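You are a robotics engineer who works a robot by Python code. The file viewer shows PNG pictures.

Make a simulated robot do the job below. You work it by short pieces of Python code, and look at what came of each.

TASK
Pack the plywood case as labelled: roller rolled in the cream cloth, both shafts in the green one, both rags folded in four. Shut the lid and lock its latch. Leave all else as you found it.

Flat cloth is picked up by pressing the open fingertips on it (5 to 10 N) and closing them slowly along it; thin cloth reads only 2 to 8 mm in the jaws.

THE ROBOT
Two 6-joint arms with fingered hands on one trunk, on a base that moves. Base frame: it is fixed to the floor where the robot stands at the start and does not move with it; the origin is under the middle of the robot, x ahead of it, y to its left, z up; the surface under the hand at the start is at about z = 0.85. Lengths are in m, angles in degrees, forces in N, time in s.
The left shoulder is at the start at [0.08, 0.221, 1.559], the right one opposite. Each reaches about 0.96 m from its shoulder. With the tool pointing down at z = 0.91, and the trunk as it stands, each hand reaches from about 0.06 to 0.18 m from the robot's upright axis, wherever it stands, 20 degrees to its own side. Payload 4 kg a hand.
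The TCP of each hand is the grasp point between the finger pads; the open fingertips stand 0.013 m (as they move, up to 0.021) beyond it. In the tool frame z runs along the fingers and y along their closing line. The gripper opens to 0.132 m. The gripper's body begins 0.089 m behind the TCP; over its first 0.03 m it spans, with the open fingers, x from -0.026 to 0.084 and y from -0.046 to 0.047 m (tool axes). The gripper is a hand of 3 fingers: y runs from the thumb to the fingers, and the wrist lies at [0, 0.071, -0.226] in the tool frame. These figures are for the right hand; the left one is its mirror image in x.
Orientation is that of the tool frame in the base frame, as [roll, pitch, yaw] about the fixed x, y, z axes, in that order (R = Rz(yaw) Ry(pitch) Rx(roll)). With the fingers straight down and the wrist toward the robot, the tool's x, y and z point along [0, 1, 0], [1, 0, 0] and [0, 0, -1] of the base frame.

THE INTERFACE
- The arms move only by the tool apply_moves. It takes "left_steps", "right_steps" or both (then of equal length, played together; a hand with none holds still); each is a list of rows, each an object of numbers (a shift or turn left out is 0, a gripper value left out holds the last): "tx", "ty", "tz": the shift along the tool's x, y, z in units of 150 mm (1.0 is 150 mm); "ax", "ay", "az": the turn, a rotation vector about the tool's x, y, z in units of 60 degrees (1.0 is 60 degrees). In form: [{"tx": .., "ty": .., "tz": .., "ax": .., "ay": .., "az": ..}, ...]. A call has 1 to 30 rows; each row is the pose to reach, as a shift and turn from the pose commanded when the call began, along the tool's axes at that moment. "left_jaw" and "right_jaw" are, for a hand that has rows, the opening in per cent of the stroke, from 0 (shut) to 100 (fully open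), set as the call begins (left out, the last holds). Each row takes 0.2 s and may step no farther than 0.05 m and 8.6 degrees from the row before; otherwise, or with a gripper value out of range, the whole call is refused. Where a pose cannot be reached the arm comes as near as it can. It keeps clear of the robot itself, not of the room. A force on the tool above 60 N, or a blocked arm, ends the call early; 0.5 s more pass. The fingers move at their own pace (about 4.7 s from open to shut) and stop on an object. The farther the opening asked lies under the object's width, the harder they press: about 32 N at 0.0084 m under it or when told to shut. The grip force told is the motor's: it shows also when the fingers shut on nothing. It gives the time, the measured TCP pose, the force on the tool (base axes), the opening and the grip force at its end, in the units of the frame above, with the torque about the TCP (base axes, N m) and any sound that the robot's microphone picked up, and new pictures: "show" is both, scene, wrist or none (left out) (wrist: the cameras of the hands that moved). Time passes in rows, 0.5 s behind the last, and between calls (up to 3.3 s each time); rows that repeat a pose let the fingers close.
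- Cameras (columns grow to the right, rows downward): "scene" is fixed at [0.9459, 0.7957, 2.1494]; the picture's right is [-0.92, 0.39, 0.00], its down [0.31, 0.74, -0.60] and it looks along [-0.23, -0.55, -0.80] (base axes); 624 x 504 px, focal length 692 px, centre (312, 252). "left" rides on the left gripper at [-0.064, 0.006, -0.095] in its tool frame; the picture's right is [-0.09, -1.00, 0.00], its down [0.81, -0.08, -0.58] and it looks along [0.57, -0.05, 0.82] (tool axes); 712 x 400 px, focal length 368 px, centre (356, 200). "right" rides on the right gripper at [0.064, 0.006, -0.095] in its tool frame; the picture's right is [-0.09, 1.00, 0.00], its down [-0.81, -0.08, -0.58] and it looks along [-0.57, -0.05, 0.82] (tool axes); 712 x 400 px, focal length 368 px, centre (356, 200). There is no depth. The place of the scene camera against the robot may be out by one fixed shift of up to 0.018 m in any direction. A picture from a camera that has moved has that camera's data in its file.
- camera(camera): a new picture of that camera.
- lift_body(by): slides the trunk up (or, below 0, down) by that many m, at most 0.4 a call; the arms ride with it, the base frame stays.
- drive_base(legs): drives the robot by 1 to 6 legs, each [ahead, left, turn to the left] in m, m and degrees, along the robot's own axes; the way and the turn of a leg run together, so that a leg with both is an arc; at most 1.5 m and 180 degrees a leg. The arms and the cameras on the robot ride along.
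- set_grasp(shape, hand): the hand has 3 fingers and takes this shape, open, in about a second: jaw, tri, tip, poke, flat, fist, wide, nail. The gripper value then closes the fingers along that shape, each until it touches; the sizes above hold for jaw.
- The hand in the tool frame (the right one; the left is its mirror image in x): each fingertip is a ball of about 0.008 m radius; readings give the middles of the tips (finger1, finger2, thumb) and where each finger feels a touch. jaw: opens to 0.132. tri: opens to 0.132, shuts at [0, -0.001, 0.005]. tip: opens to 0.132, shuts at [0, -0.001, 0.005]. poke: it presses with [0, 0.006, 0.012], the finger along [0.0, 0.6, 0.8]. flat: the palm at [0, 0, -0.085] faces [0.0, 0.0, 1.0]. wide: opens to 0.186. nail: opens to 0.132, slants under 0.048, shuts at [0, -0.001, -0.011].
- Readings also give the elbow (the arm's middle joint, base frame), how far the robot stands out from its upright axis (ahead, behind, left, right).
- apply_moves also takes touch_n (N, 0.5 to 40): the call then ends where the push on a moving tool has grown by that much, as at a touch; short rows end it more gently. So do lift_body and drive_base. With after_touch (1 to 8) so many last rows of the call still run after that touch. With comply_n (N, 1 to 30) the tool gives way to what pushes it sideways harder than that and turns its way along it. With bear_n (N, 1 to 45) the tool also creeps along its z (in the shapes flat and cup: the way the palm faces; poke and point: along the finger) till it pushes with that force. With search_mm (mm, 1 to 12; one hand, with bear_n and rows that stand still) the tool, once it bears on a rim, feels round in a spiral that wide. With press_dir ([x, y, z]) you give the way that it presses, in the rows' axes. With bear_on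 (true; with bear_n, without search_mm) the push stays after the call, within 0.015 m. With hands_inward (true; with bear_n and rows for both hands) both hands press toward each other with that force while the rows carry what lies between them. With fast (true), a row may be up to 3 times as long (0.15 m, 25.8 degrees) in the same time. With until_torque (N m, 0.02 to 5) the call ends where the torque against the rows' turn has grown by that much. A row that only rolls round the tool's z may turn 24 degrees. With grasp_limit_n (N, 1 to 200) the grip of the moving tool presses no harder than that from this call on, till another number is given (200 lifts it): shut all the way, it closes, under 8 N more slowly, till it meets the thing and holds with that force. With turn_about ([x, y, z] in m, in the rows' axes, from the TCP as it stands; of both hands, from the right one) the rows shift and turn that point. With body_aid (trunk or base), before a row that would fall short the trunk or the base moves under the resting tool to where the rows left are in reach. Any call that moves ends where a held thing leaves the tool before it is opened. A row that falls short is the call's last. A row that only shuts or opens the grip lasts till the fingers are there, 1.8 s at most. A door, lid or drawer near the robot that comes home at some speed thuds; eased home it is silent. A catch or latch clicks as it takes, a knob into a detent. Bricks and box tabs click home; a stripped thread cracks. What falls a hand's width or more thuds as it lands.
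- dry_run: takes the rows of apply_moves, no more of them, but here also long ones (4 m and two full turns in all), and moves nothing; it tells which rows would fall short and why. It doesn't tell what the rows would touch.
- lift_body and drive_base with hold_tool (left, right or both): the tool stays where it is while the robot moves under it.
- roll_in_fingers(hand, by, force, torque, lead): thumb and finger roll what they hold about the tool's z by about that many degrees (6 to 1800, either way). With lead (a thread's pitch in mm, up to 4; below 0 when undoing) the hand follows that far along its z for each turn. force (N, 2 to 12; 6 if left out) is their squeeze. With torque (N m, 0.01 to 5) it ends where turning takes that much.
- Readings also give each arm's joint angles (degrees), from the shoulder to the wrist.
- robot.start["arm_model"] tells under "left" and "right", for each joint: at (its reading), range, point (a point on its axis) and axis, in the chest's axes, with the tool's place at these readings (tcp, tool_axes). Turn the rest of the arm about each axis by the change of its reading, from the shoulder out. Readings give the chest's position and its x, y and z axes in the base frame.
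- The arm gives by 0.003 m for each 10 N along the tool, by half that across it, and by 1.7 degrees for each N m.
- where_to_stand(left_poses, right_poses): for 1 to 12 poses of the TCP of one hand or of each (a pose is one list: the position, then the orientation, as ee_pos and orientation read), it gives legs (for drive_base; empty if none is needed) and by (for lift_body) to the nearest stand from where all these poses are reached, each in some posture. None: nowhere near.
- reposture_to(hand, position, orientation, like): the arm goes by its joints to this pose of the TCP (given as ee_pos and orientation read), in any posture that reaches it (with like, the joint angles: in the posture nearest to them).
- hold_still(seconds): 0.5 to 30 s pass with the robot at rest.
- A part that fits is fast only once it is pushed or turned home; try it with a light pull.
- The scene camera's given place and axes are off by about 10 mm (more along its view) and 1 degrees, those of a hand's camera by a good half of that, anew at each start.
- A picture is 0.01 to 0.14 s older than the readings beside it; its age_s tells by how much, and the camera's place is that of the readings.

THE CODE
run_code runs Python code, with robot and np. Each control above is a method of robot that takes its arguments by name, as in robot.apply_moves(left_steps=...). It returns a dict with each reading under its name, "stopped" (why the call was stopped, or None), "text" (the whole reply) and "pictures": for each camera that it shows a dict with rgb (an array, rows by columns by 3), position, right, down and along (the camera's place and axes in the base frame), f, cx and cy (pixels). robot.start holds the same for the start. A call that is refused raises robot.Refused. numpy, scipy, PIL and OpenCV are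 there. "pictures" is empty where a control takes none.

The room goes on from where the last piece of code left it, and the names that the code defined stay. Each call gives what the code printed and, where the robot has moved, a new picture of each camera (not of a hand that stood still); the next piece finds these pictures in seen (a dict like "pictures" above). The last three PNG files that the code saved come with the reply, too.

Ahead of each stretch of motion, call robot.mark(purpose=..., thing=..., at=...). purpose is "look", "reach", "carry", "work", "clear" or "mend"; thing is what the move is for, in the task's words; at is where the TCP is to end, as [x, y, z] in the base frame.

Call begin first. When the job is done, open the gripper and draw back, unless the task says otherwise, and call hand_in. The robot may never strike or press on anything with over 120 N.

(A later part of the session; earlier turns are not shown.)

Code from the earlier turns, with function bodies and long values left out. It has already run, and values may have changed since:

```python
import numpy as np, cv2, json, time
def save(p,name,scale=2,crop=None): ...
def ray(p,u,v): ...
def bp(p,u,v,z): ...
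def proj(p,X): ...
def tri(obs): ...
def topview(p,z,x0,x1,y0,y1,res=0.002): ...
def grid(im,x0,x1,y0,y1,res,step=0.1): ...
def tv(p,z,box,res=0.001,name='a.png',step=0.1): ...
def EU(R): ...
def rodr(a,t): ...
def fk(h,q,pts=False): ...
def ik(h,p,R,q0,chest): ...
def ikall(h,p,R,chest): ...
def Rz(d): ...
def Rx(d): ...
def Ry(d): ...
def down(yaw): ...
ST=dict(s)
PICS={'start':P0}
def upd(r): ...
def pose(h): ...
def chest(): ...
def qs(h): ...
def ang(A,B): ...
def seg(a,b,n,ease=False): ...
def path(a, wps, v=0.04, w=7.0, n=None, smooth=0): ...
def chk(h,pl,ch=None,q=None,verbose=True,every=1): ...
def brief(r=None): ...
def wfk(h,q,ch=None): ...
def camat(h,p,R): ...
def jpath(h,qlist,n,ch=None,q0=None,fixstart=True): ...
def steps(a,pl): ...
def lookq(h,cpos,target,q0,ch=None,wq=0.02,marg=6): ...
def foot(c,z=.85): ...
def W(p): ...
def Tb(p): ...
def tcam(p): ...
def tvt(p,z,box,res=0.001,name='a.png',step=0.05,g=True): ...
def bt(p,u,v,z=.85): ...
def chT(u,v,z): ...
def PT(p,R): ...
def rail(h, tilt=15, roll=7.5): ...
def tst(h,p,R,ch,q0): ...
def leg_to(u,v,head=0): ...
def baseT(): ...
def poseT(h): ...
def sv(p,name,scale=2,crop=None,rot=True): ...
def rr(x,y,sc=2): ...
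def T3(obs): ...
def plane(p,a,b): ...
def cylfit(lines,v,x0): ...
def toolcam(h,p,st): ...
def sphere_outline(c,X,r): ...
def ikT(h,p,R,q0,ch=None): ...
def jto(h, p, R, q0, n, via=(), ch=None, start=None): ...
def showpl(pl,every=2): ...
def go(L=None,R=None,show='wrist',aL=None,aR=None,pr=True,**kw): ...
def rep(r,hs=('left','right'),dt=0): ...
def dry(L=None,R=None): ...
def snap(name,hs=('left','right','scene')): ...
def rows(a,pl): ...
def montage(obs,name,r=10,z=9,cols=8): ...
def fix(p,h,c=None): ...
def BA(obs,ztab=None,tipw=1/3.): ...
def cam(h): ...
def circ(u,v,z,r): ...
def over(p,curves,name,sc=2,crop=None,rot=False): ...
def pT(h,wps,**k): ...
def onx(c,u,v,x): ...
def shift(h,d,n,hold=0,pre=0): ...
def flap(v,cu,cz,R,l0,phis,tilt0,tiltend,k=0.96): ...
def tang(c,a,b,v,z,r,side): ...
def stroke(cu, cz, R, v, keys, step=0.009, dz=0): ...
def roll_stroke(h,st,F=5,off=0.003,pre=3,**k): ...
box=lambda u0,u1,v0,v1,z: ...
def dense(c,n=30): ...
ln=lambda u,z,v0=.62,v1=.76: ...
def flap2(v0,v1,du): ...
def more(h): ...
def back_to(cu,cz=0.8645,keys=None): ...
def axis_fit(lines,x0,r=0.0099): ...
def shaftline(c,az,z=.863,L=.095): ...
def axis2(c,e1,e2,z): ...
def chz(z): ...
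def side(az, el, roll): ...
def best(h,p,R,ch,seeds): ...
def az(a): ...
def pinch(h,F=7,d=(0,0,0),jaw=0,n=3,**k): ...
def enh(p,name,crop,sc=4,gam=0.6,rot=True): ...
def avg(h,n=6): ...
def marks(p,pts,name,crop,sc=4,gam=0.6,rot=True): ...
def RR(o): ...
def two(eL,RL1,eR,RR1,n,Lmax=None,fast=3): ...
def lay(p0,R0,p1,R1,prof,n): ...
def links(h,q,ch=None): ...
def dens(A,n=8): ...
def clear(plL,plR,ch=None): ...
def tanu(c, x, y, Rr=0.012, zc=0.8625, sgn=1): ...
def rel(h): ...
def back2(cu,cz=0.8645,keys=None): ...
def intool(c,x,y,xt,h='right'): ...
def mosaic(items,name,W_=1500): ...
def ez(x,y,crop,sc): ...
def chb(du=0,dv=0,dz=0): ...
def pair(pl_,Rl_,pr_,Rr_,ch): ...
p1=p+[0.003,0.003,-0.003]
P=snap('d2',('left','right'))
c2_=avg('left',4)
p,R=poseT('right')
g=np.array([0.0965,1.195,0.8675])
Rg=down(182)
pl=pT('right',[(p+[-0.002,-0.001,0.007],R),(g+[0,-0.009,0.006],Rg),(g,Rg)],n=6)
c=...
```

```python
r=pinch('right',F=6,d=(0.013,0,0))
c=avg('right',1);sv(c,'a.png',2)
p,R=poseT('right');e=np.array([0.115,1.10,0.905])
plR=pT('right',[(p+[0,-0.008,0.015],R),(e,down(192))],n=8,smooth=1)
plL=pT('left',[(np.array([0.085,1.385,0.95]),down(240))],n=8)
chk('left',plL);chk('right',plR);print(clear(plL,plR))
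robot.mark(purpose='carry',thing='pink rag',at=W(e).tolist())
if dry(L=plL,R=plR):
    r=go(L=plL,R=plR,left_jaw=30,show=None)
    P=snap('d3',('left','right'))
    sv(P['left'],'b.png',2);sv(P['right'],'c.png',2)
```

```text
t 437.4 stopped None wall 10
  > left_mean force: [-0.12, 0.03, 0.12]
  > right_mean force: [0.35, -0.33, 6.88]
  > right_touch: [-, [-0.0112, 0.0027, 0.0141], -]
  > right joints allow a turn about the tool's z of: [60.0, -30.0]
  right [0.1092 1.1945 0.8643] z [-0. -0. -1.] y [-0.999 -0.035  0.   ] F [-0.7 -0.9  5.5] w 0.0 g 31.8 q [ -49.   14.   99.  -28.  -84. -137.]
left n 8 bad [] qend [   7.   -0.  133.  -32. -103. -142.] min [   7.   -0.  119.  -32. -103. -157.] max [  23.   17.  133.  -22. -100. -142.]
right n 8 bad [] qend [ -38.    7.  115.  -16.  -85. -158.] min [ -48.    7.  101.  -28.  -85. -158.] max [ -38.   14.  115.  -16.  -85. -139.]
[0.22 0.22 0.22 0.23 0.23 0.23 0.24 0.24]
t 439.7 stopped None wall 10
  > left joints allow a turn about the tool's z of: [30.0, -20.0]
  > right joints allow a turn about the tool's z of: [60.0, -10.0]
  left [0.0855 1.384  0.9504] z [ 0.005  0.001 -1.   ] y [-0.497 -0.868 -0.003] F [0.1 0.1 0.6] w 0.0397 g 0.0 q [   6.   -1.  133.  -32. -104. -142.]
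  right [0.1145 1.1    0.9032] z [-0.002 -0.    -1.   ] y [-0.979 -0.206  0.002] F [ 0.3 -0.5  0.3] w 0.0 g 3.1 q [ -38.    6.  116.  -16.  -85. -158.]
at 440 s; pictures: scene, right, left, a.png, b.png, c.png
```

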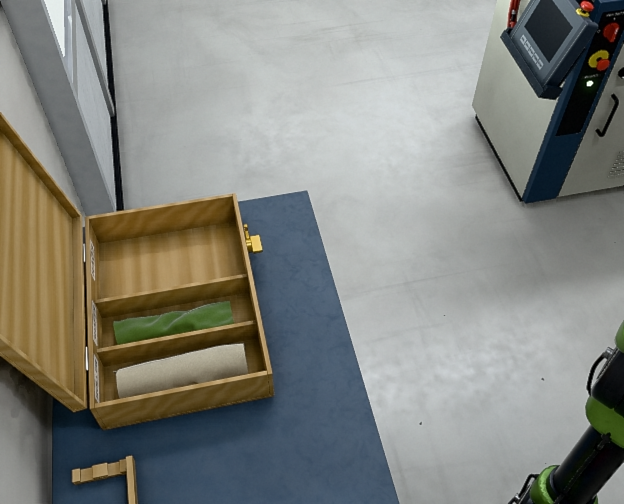

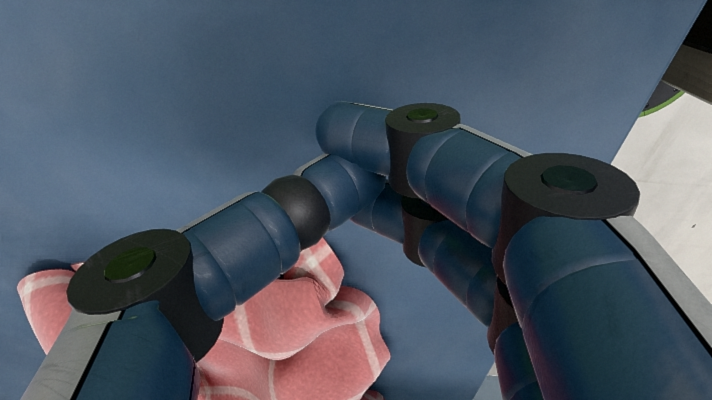

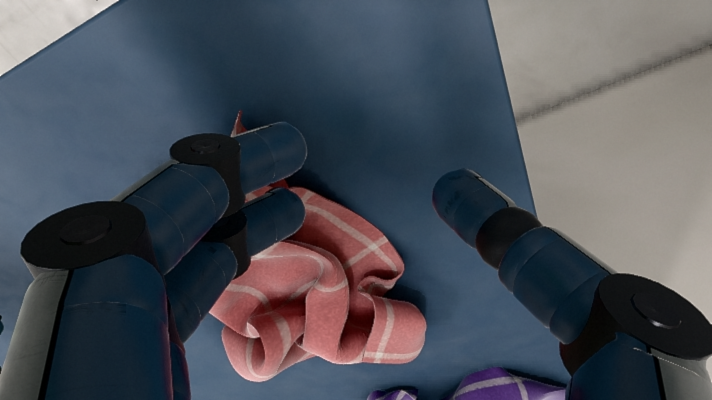

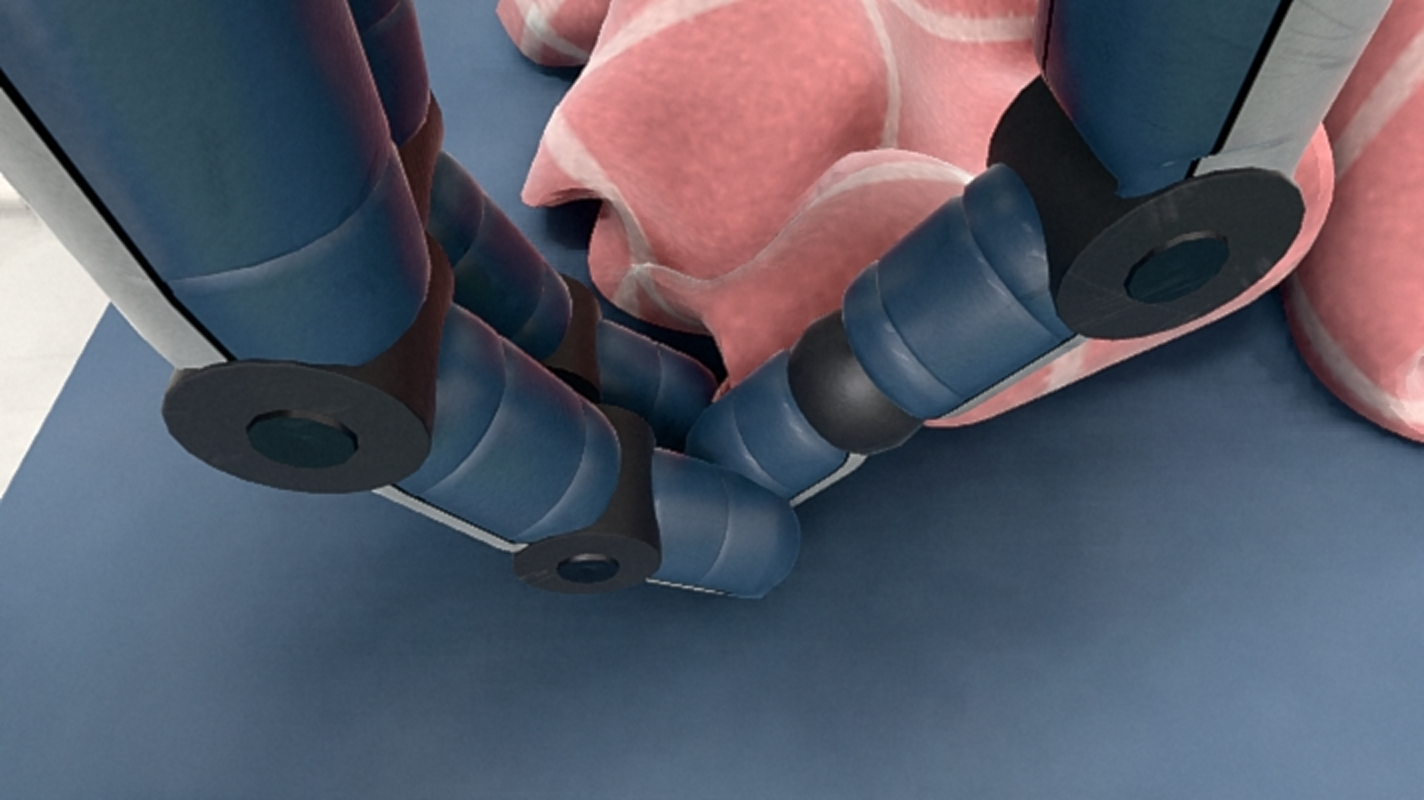

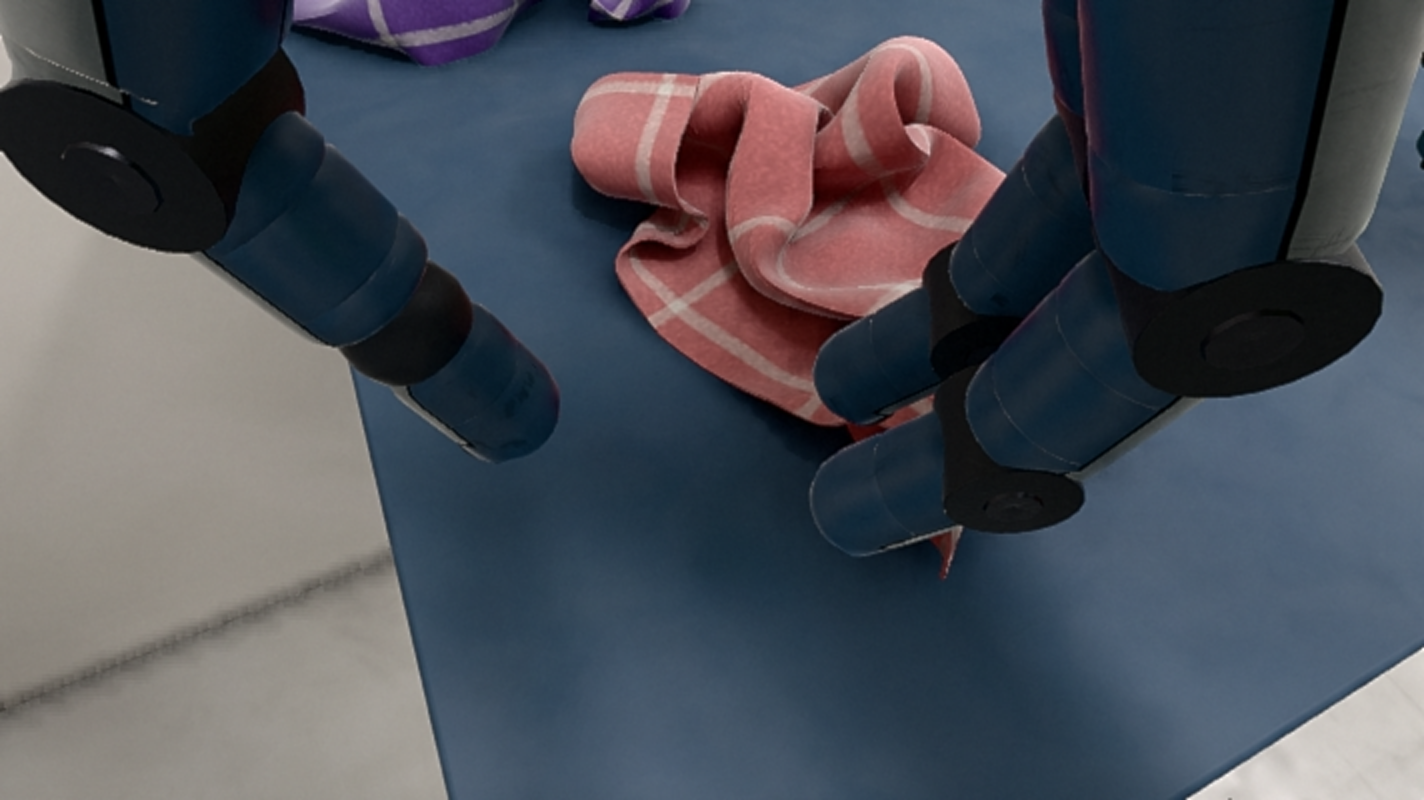

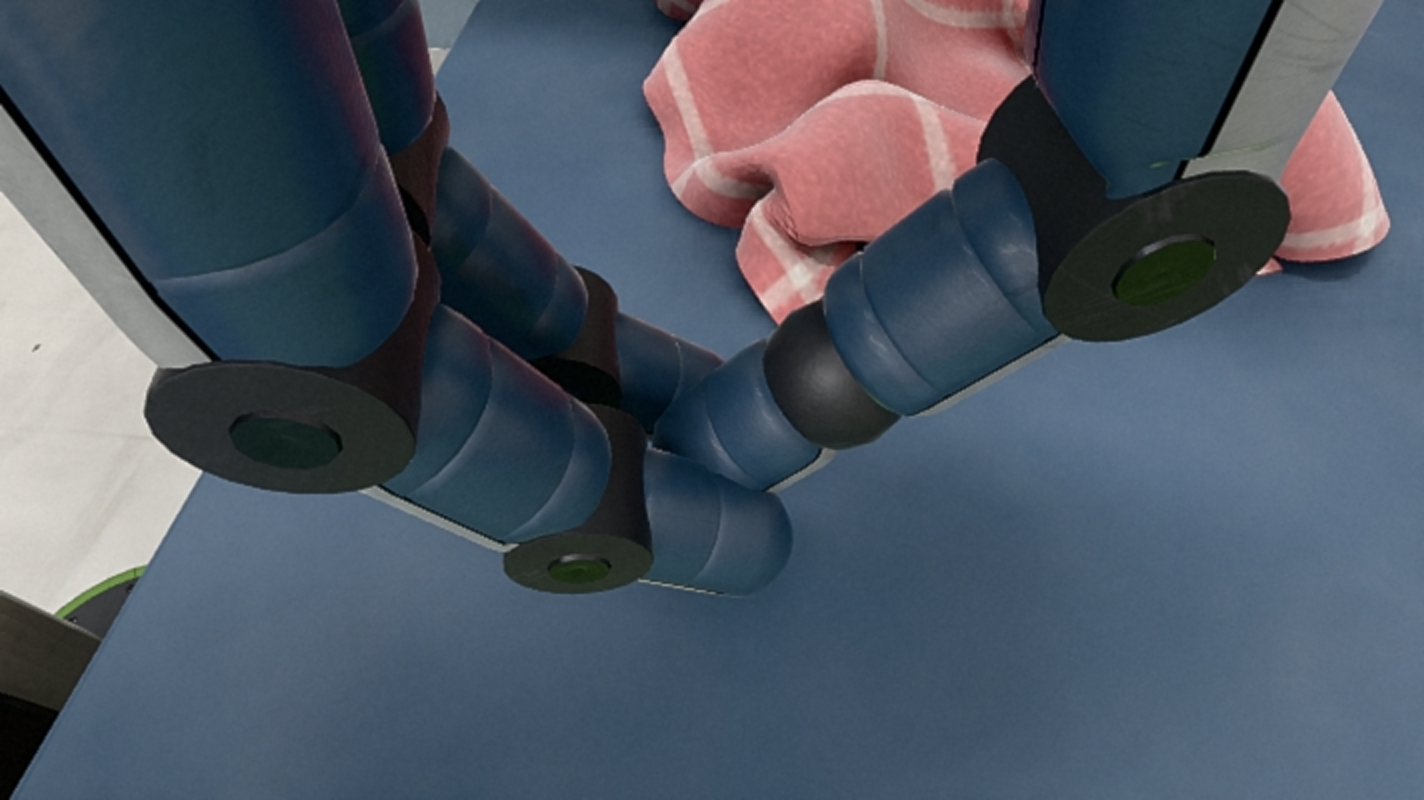

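```python
robot.mark(purpose='mend',thing='pink rag',at=W([0.11,1.195,0.865]).tolist())
for h in('right','left'):
    r=upd(robot.set_grasp(shape='tri',hand=h));print(h,ST[h+'_fingertips'],ST[h+'_gripper_width'])
Rb_=c
P=snap('d4',('left','right'));La=avg('left',4);Ra=avg('right',4)
sv(La,'a.png',2);sv(Ra,'b.png',2)
```

```text
right [[0.0125, 0.0741, 0.0072], [-0.012, 0.0746, 0.008], [-0.0001, -0.0718, 0.0049]] 0.1311
left [[-0.0124, 0.0725, 0.0063], [0.012, 0.0718, 0.0057], [0.0, -0.0725, 0.0044]] 0.1308
at 441 s; pictures: scene, right, left, a.png, b.png
```

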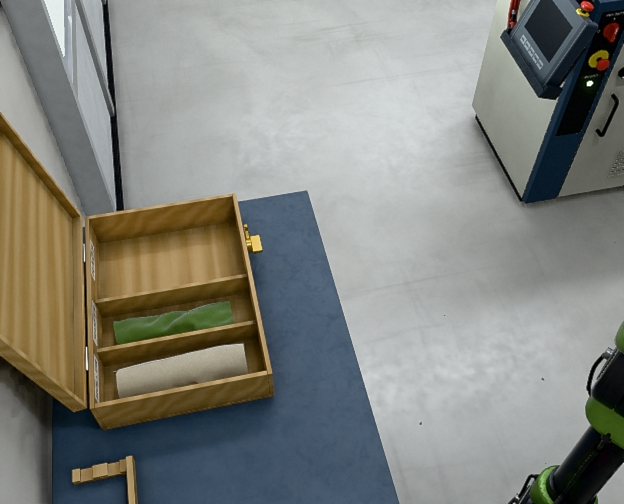

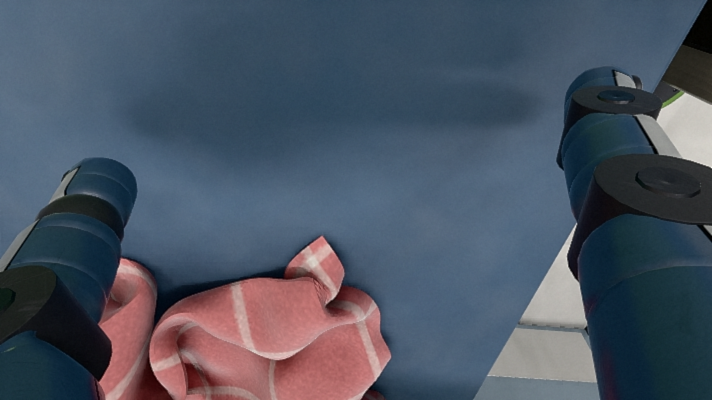

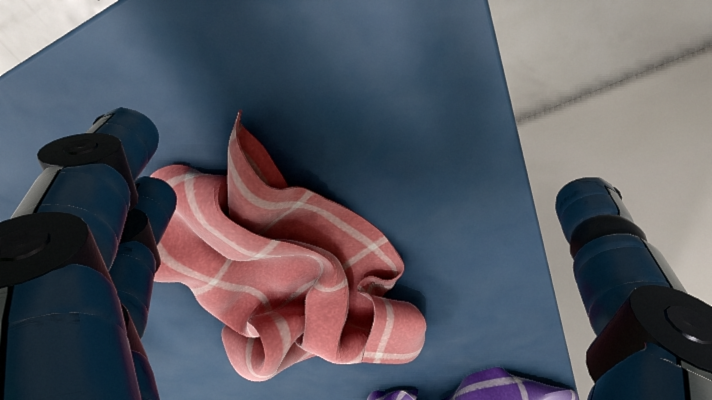

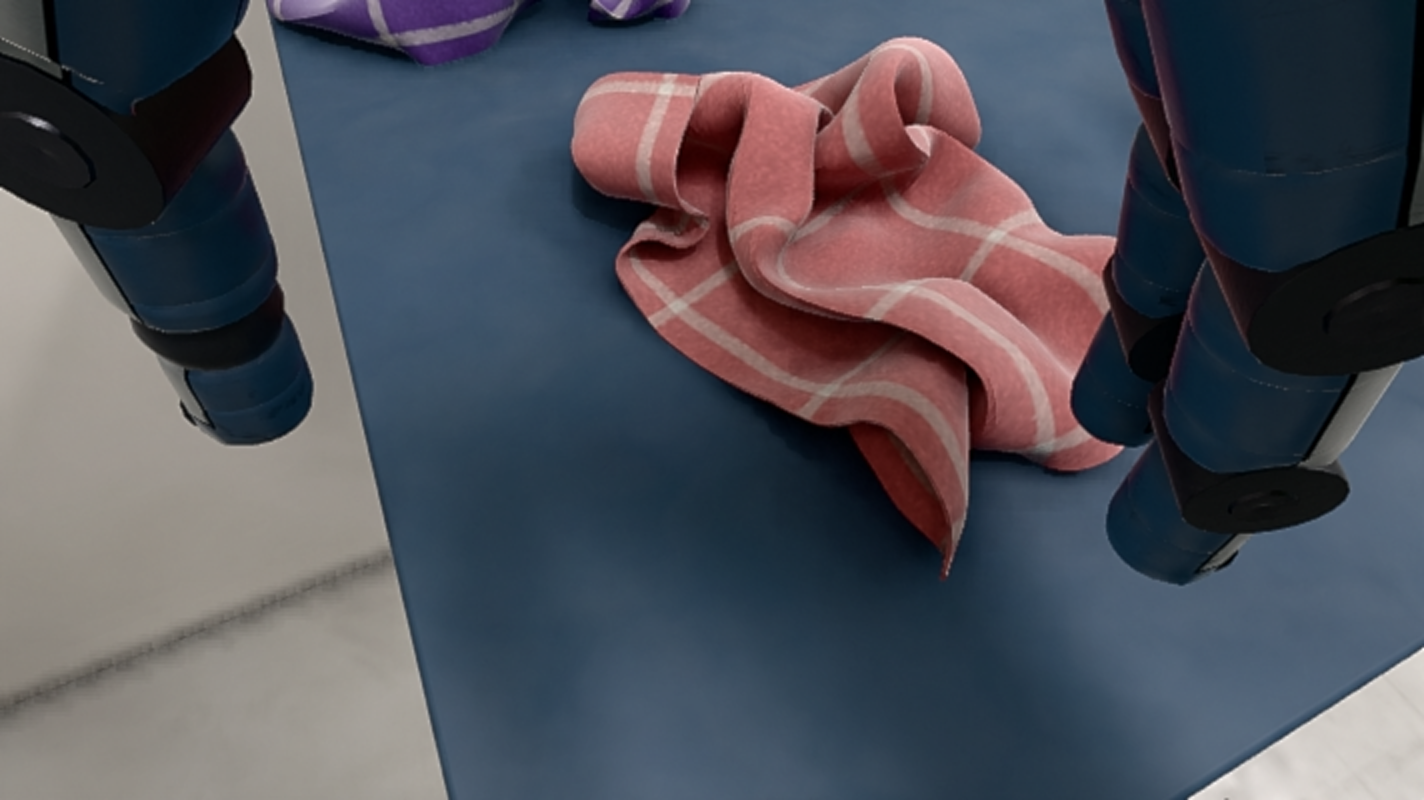

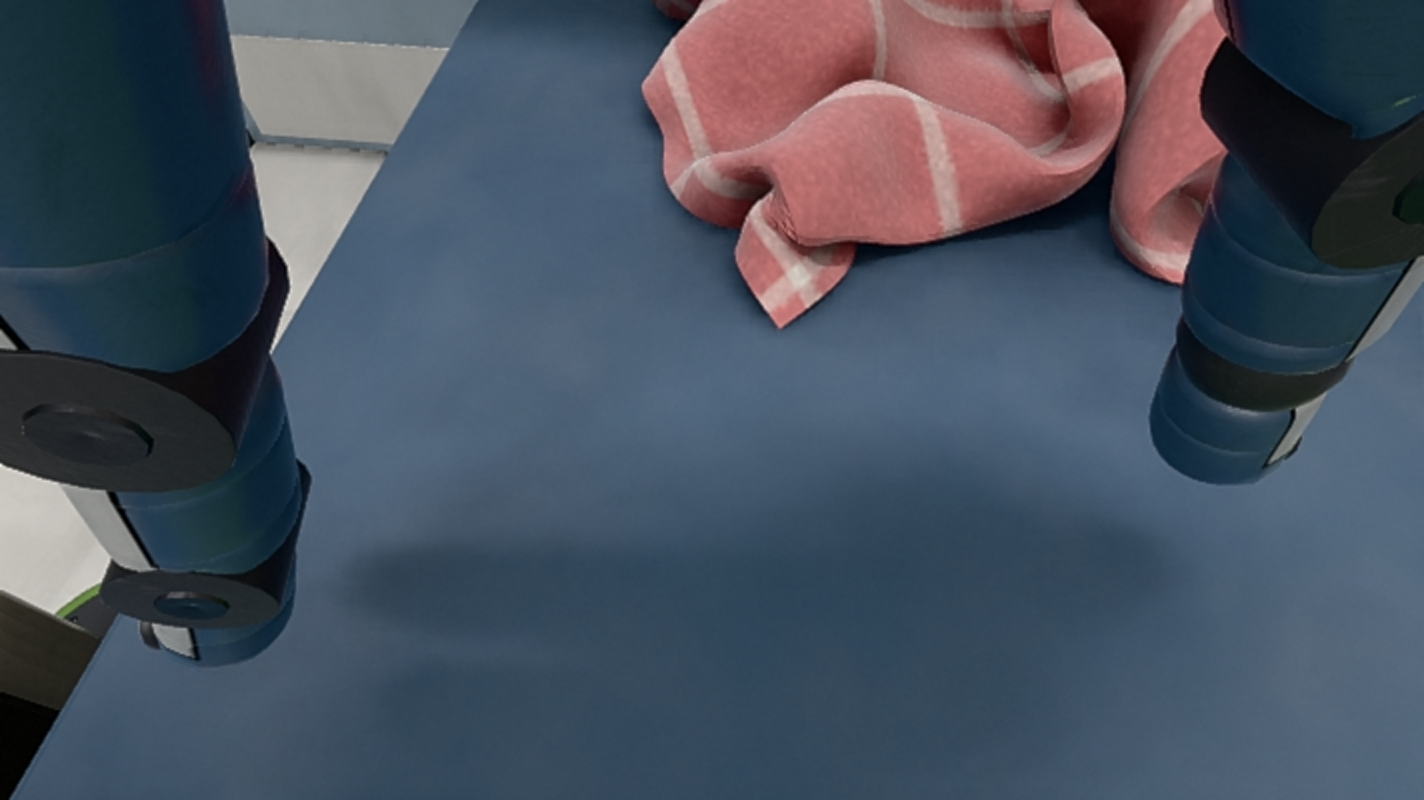

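```python
import inspect, time
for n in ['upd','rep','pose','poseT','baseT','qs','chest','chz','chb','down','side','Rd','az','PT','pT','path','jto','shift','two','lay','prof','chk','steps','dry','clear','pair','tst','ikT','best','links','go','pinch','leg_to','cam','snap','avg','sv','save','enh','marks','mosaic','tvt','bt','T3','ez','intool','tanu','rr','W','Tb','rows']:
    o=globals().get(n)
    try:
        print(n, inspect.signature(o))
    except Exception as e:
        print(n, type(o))
print(ST.keys())
sv(La,'La.png'); sv(Ra,'Ra.png')
```

```text
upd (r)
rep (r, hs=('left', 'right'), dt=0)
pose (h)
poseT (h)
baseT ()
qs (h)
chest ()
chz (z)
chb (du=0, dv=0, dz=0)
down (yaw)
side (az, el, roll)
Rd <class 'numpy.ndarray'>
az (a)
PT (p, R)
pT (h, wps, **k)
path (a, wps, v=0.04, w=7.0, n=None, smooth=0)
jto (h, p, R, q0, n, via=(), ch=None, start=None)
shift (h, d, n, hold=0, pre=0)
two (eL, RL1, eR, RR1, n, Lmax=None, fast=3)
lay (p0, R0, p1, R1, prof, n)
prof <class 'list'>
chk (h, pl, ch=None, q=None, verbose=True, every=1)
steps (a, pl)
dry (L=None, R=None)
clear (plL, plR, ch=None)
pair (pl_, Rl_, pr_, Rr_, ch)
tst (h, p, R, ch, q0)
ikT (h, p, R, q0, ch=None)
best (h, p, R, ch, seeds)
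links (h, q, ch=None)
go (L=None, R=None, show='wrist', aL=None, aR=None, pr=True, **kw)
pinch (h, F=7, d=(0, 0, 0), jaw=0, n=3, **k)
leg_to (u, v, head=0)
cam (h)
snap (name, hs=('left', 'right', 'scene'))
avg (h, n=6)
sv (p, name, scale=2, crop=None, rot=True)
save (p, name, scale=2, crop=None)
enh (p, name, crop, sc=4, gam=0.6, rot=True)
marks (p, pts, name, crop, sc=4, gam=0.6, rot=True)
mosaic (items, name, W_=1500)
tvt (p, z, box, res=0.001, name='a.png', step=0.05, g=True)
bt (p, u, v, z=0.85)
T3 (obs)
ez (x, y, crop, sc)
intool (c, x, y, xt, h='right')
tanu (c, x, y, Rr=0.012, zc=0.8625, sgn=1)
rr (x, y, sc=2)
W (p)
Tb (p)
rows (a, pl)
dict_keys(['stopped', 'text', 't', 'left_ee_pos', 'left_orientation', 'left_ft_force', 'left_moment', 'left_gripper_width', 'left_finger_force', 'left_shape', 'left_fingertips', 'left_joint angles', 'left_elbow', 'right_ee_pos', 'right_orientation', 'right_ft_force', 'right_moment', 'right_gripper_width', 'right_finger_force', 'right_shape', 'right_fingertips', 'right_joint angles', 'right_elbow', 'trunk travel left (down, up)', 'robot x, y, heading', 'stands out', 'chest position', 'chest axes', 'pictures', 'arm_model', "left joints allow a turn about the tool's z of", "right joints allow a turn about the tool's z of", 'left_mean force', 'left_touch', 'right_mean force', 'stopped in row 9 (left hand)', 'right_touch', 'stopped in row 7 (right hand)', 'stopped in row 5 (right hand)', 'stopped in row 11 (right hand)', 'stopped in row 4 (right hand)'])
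at 441 s; pictures: La.png, Ra.png
```

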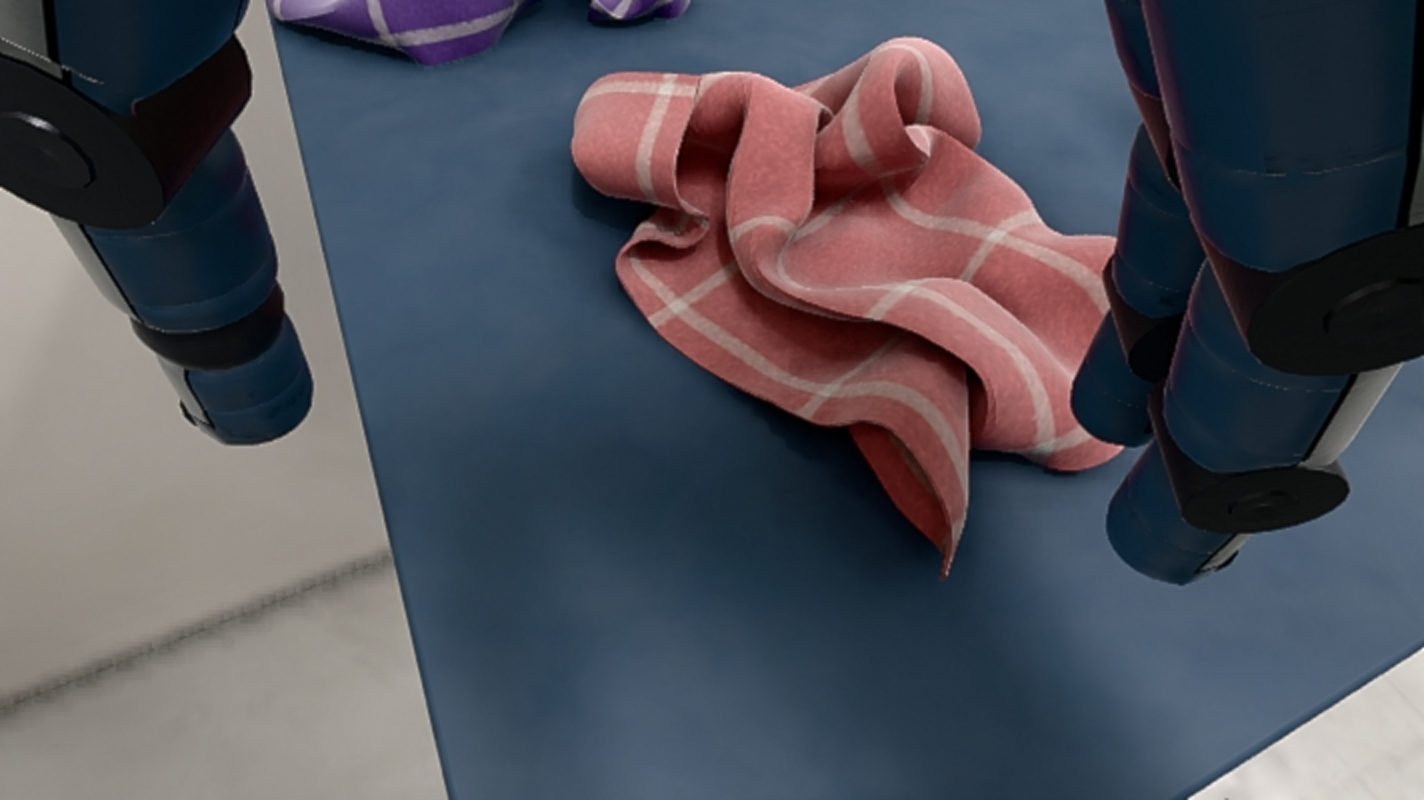

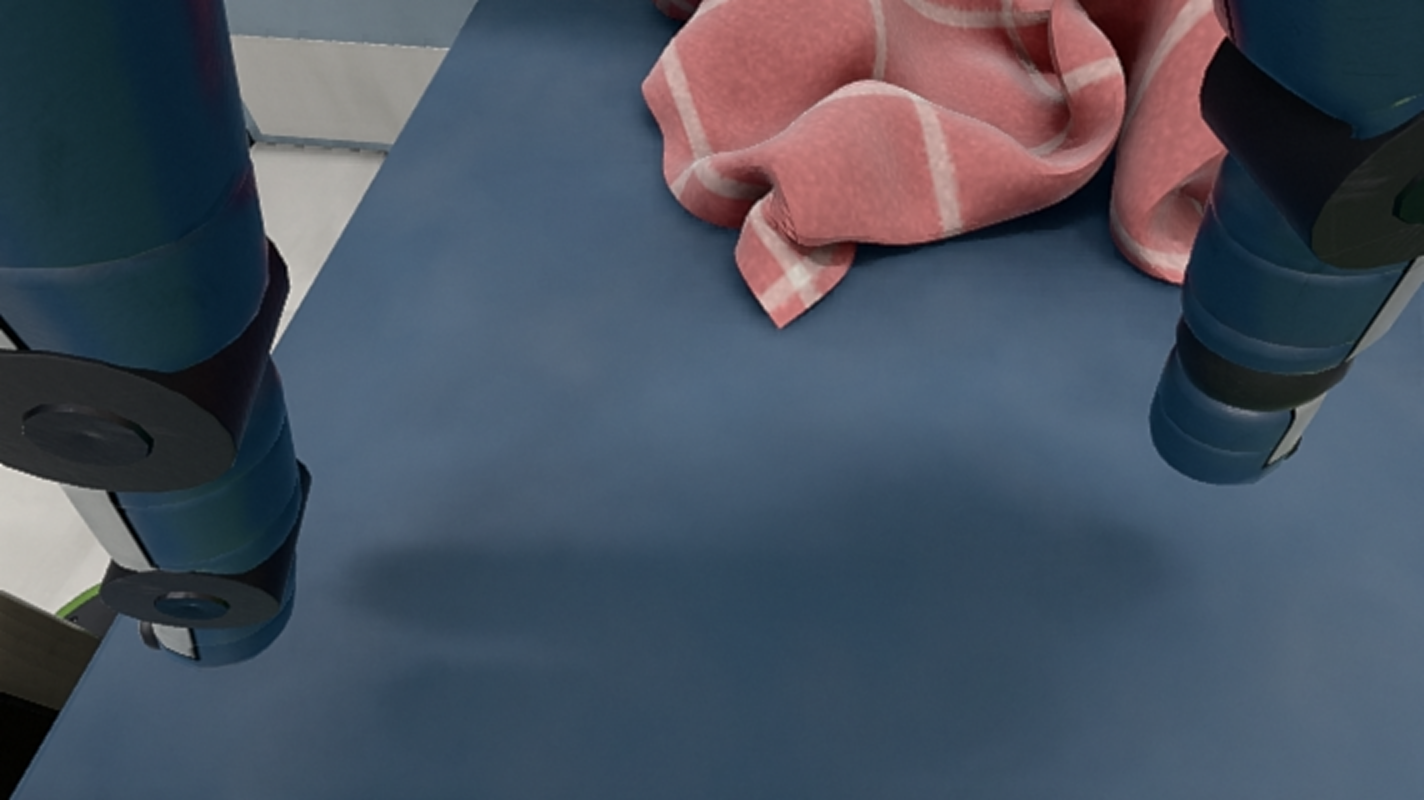

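```python
np.set_printoptions(precision=4,suppress=True)
print(down(180)); print(down(90)); print(down(240))
print(poseT('left'),poseT('right'))
print(qs('left'),qs('right'))
for nm,px in dict(tip=(780,328),l=(737,262),r=(853,255),fold=(800,245),cross=(800,272)).items():
    print(nm,bt(Ra,*rr(*px),0.852))
for nm,px in dict(tip=(945,578),a=(850,428),b=(968,365)).items():
    print(nm,bt(La,*rr(*px),0.852))
print(ST['left_fingertips'],ST['right_fingertips'])
```

```text
[[-0. -1.  0.]
 [-1.  0.  0.]
 [ 0.  0. -1.]]
[[-1.  0.  0.]
 [ 0.  1.  0.]
 [ 0.  0. -1.]]
[[ 0.866 -0.5    0.   ]
 [-0.5   -0.866  0.   ]
 [ 0.     0.    -1.   ]]
(array([0.0857, 1.3844, 0.9505]), array([[ 0.8678, -0.497 ,  0.0039],
       [-0.497 , -0.8678, -0.0002],
       [ 0.0035, -0.0017, -1.    ]])) (array([0.1146, 1.1002, 0.9035]), array([[ 0.2062, -0.9785, -0.0034],
       [-0.9785, -0.2062, -0.0007],
       [-0.    ,  0.0035, -1.    ]]))
[   6.6   -0.8    0.   133.4  -32.1 -103.6 -142.2] [ -38.2    6.2    0.   116.   -16.5  -85.5 -158. ]
tip [0.1241 1.1681 0.852 ]
l [0.1116 1.1899 0.852 ]
r [0.1422 1.196  0.852 ]
fold [0.1279 1.1983 0.852 ]
cross [0.1283 1.188  0.852 ]
tip [0.0681 1.3195 0.852 ]
a [0.121  1.3176 0.852 ]
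b [0.1261 1.2695 0.852 ]
[[-0.0124, 0.0725, 0.0063], [0.012, 0.0718, 0.0057], [0.0, -0.0725, 0.0044]] [[0.0113, 0.0668, 0.0101], [-0.0117, 0.0745, 0.0065], [0.0001, -0.0753, 0.0046]]
at 441 s; pictures: none, as the robot has not moved
```

```python
print(list(PICS.keys())[-15:])
enh(Ra,'r.png',(300,20,480,180),sc=7,gam=0.8)
enh(La,'l.png',(380,110,580,310),sc=6,gam=0.7)
```

```text
['c30', 'c31', 'c32', 'c33', 'c34', 'c35', 'c36', 'c37', 'c38', 'c39', 'd0', 'd1', 'd2', 'd3', 'd4']
at 441 s; pictures: r.png, l.png
```

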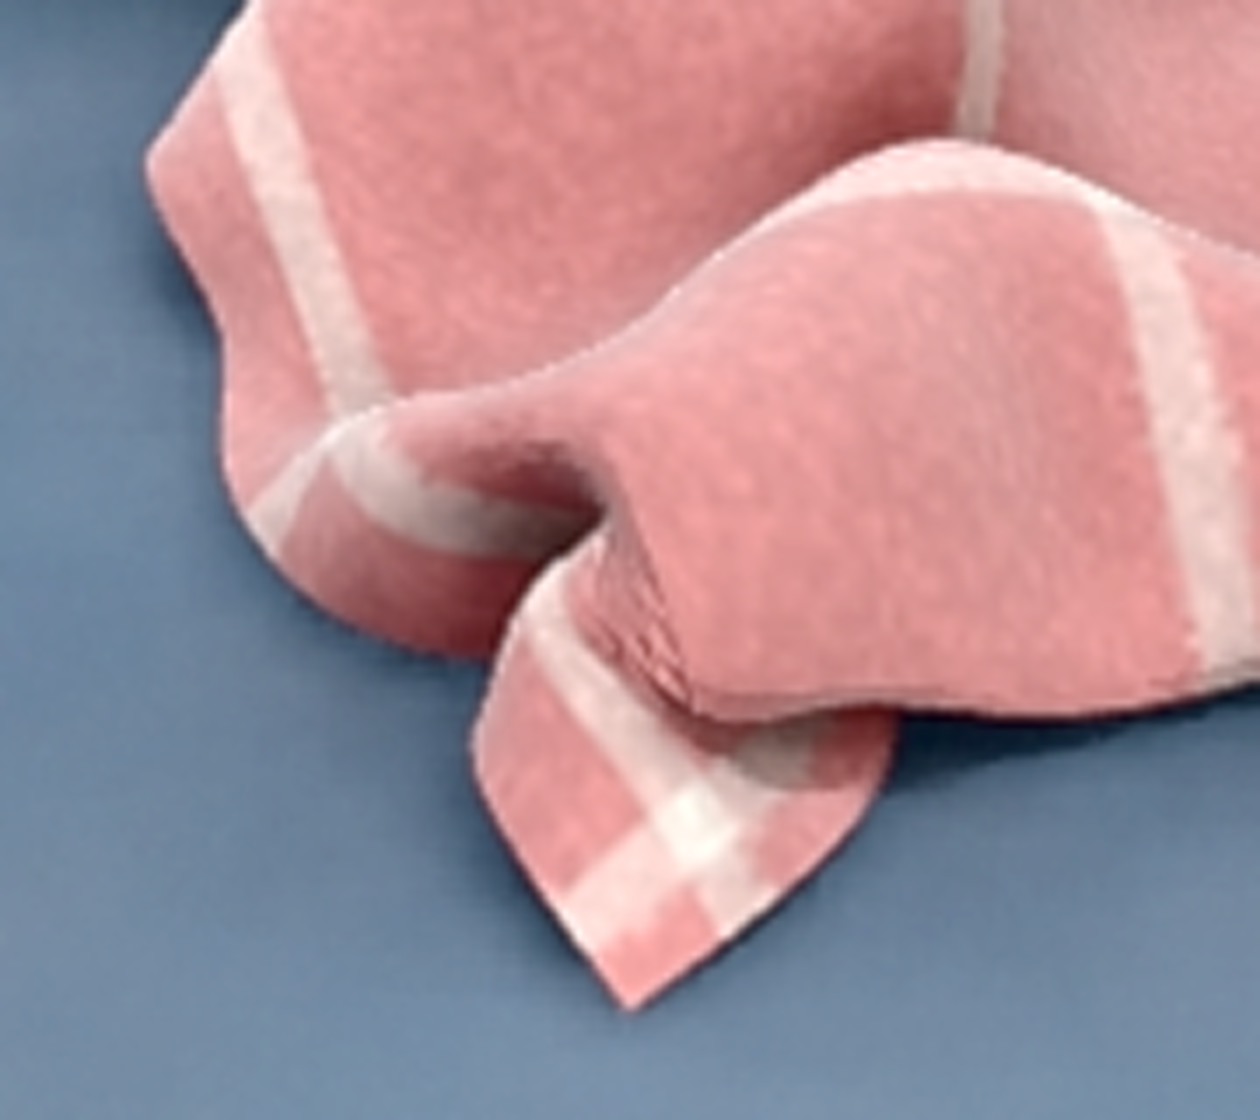

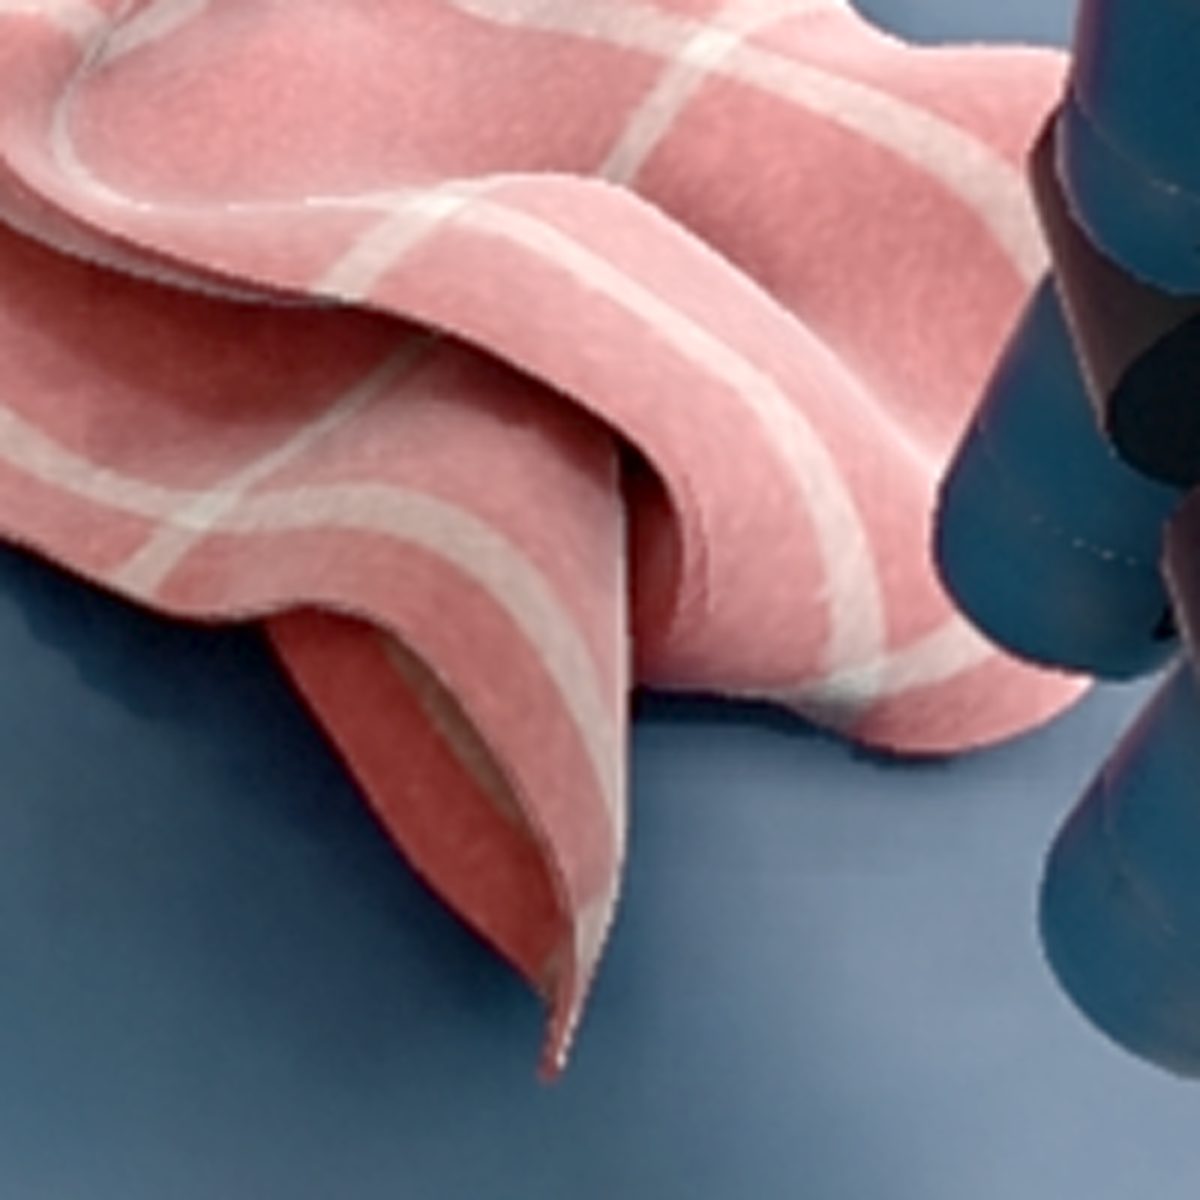

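```python
for y in (240,248,255):
    pl=pT('left',[((0.088,1.309,0.905),down(y))],n=12,smooth=0)
    chk('left',pl);print(y,clear(pl,None))
print(pair(np.array([0.08,1.37,0.95]),down(205),np.array([0.127,1.19,0.866]),down(185),chest()))
print(pair(np.array([0.08,1.36,0.95]),down(200),np.array([0.127,1.19,0.866]),down(180),chest()))
print(pair(np.array([0.10,1.36,0.95]),down(195),np.array([0.127,1.19,0.866]),down(180),chest()))
marks(La,{'a':(0.068,1.3195,0.852),'b':(0.09,1.31,0.866),'c':(0.09,1.30,0.875),'d':(0.11,1.29,0.885),'e':(0.10,1.305,0.866)},'l.png',(380,110,580,310),sc=5,gam=0.7)
for k in ('d2','d3'):
    print(k,[ (h,Tb(PICS[k][h]['position'])) for h in PICS[k] if h in('left','right')])
sv(PICS['d3']['left'],'d3.png')
```

```text
left n 12 bad [] qend [  -7.   -4.  127.  -37. -103. -128.] min [  -7.   -4.  127.  -37. -103. -141.] max [   5.   -1.  132.  -33. -103. -128.]
240 [0.23 0.22 0.22 0.21 0.21 0.2  0.19 0.19 0.18 0.17 0.17 0.16]
left n 12 bad [] qend [  -8.   -2.  126.  -41. -107. -122.] min [  -8.   -2.  126.  -41. -107. -140.] max [   5.   -1.  132.  -33. -104. -122.]
248 [0.23 0.22 0.22 0.21 0.21 0.2  0.19 0.18 0.18 0.17 0.16 0.16]
left n 12 bad [] qend [  -8.   -1.  125.  -43. -111. -118.] min [  -8.   -1.  125.  -43. -111. -140.] max [   5.   -0.  132.  -33. -104. -118.]
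255 [0.23 0.22 0.22 0.21 0.2  0.2  0.19 0.18 0.18 0.17 0.16 0.15]
([11.0, -5.0, 137.0, -9.0, -94.0, -169.0], np.float64(0.0), [-47.0, 15.0, 97.0, -25.0, -81.0, -142.0], np.float64(0.0), np.float64(0.174))
([10.0, -5.0, 138.0, -7.0, -93.0, -173.0], np.float64(0.0), [-47.0, 16.0, 96.0, -28.0, -83.0, -137.0], np.float64(0.0), np.float64(0.161))
([9.0, -3.0, 135.0, -5.0, -92.0, -173.0], np.float64(9.1), [-47.0, 16.0, 96.0, -28.0, -83.0, -137.0], np.float64(0.0), np.float64(0.159))
d2 [('left', array([0.0999, 1.5563, 1.0939])), ('right', array([0.1112, 1.1399, 0.9591]))]
d3 [('left', array([0.0242, 1.408 , 1.0428])), ('right', array([0.1195, 1.047 , 0.9892]))]
at 441 s; pictures: l.png, d3.png
```

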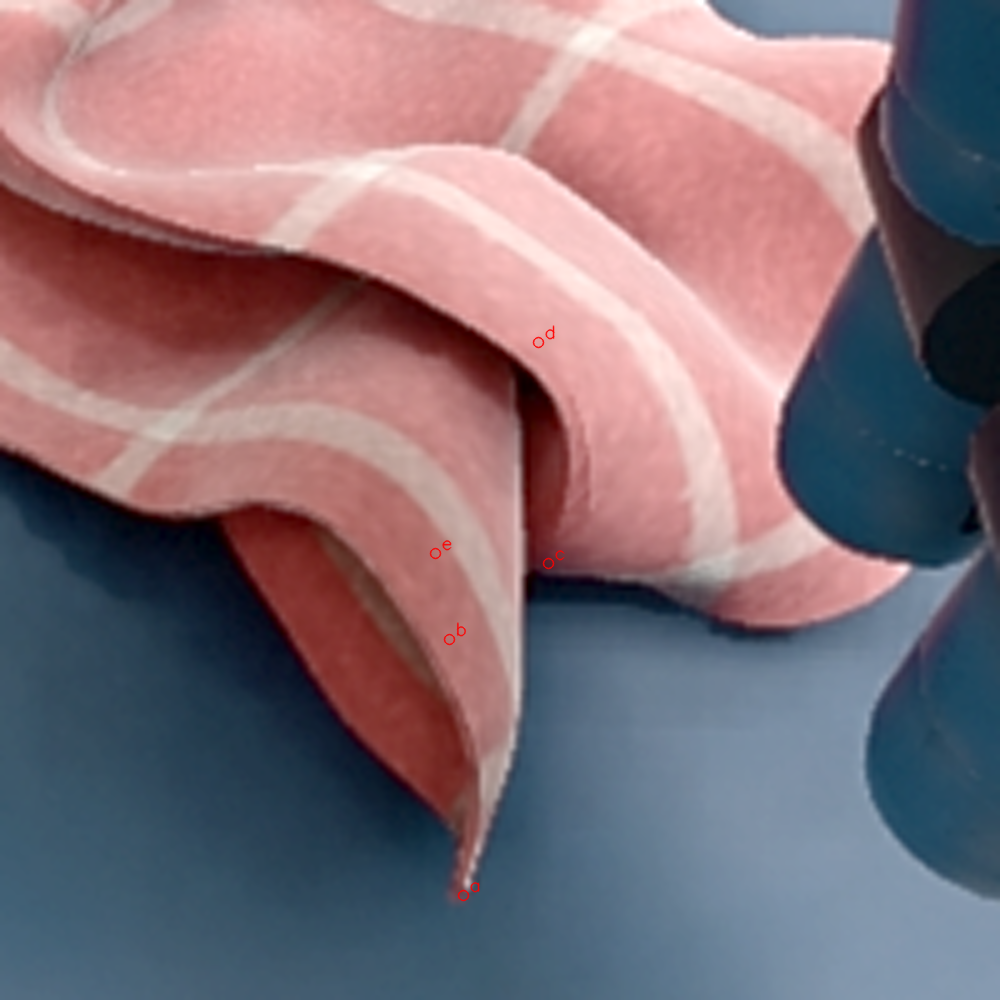

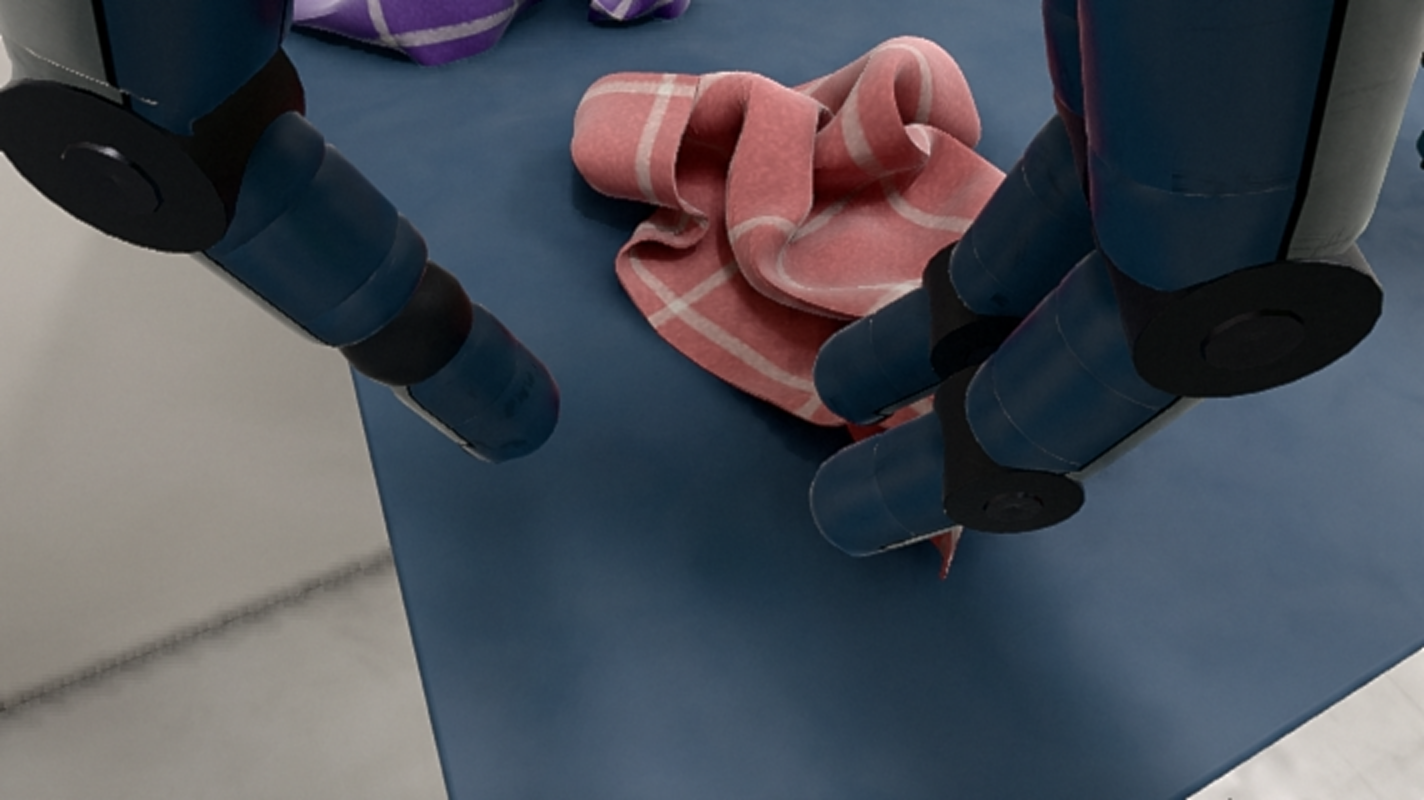

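```python
robot.mark(purpose='reach',thing='pink rag, near-left corner',at=W([0.090,1.309,0.866]).tolist())
pl=pT('left',[((0.087,1.312,0.912),down(250))],n=11)
go(L=pl,left_jaw=32)
print(ST['left_fingertips'])
La=avg('left',4);PICS['d5']={'left':La}
marks(La,{'a':(0.068,1.3195,0.852),'b':(0.09,1.31,0.866)},'l.png',(200,60,520,360),sc=4,gam=0.7)
```

```text
t 444.2 stopped None wall 6
  > left joints allow a turn about the tool's z of: [50.0, -10.0]
  left [0.0868 1.3116 0.912 ] z [-0.005 -0.004 -1.   ] y [-0.342 -0.94   0.005] F [-0.3 -0.2  0.3] w 0.0415 g 0.2 q [  -7.   -2.  127.  -41. -109. -122.]
[[-0.0116, 0.0287, 0.0049], [0.0118, 0.0294, 0.005], [0.0003, -0.0302, 0.0044]]
at 444 s; pictures: scene, left, l.png
```

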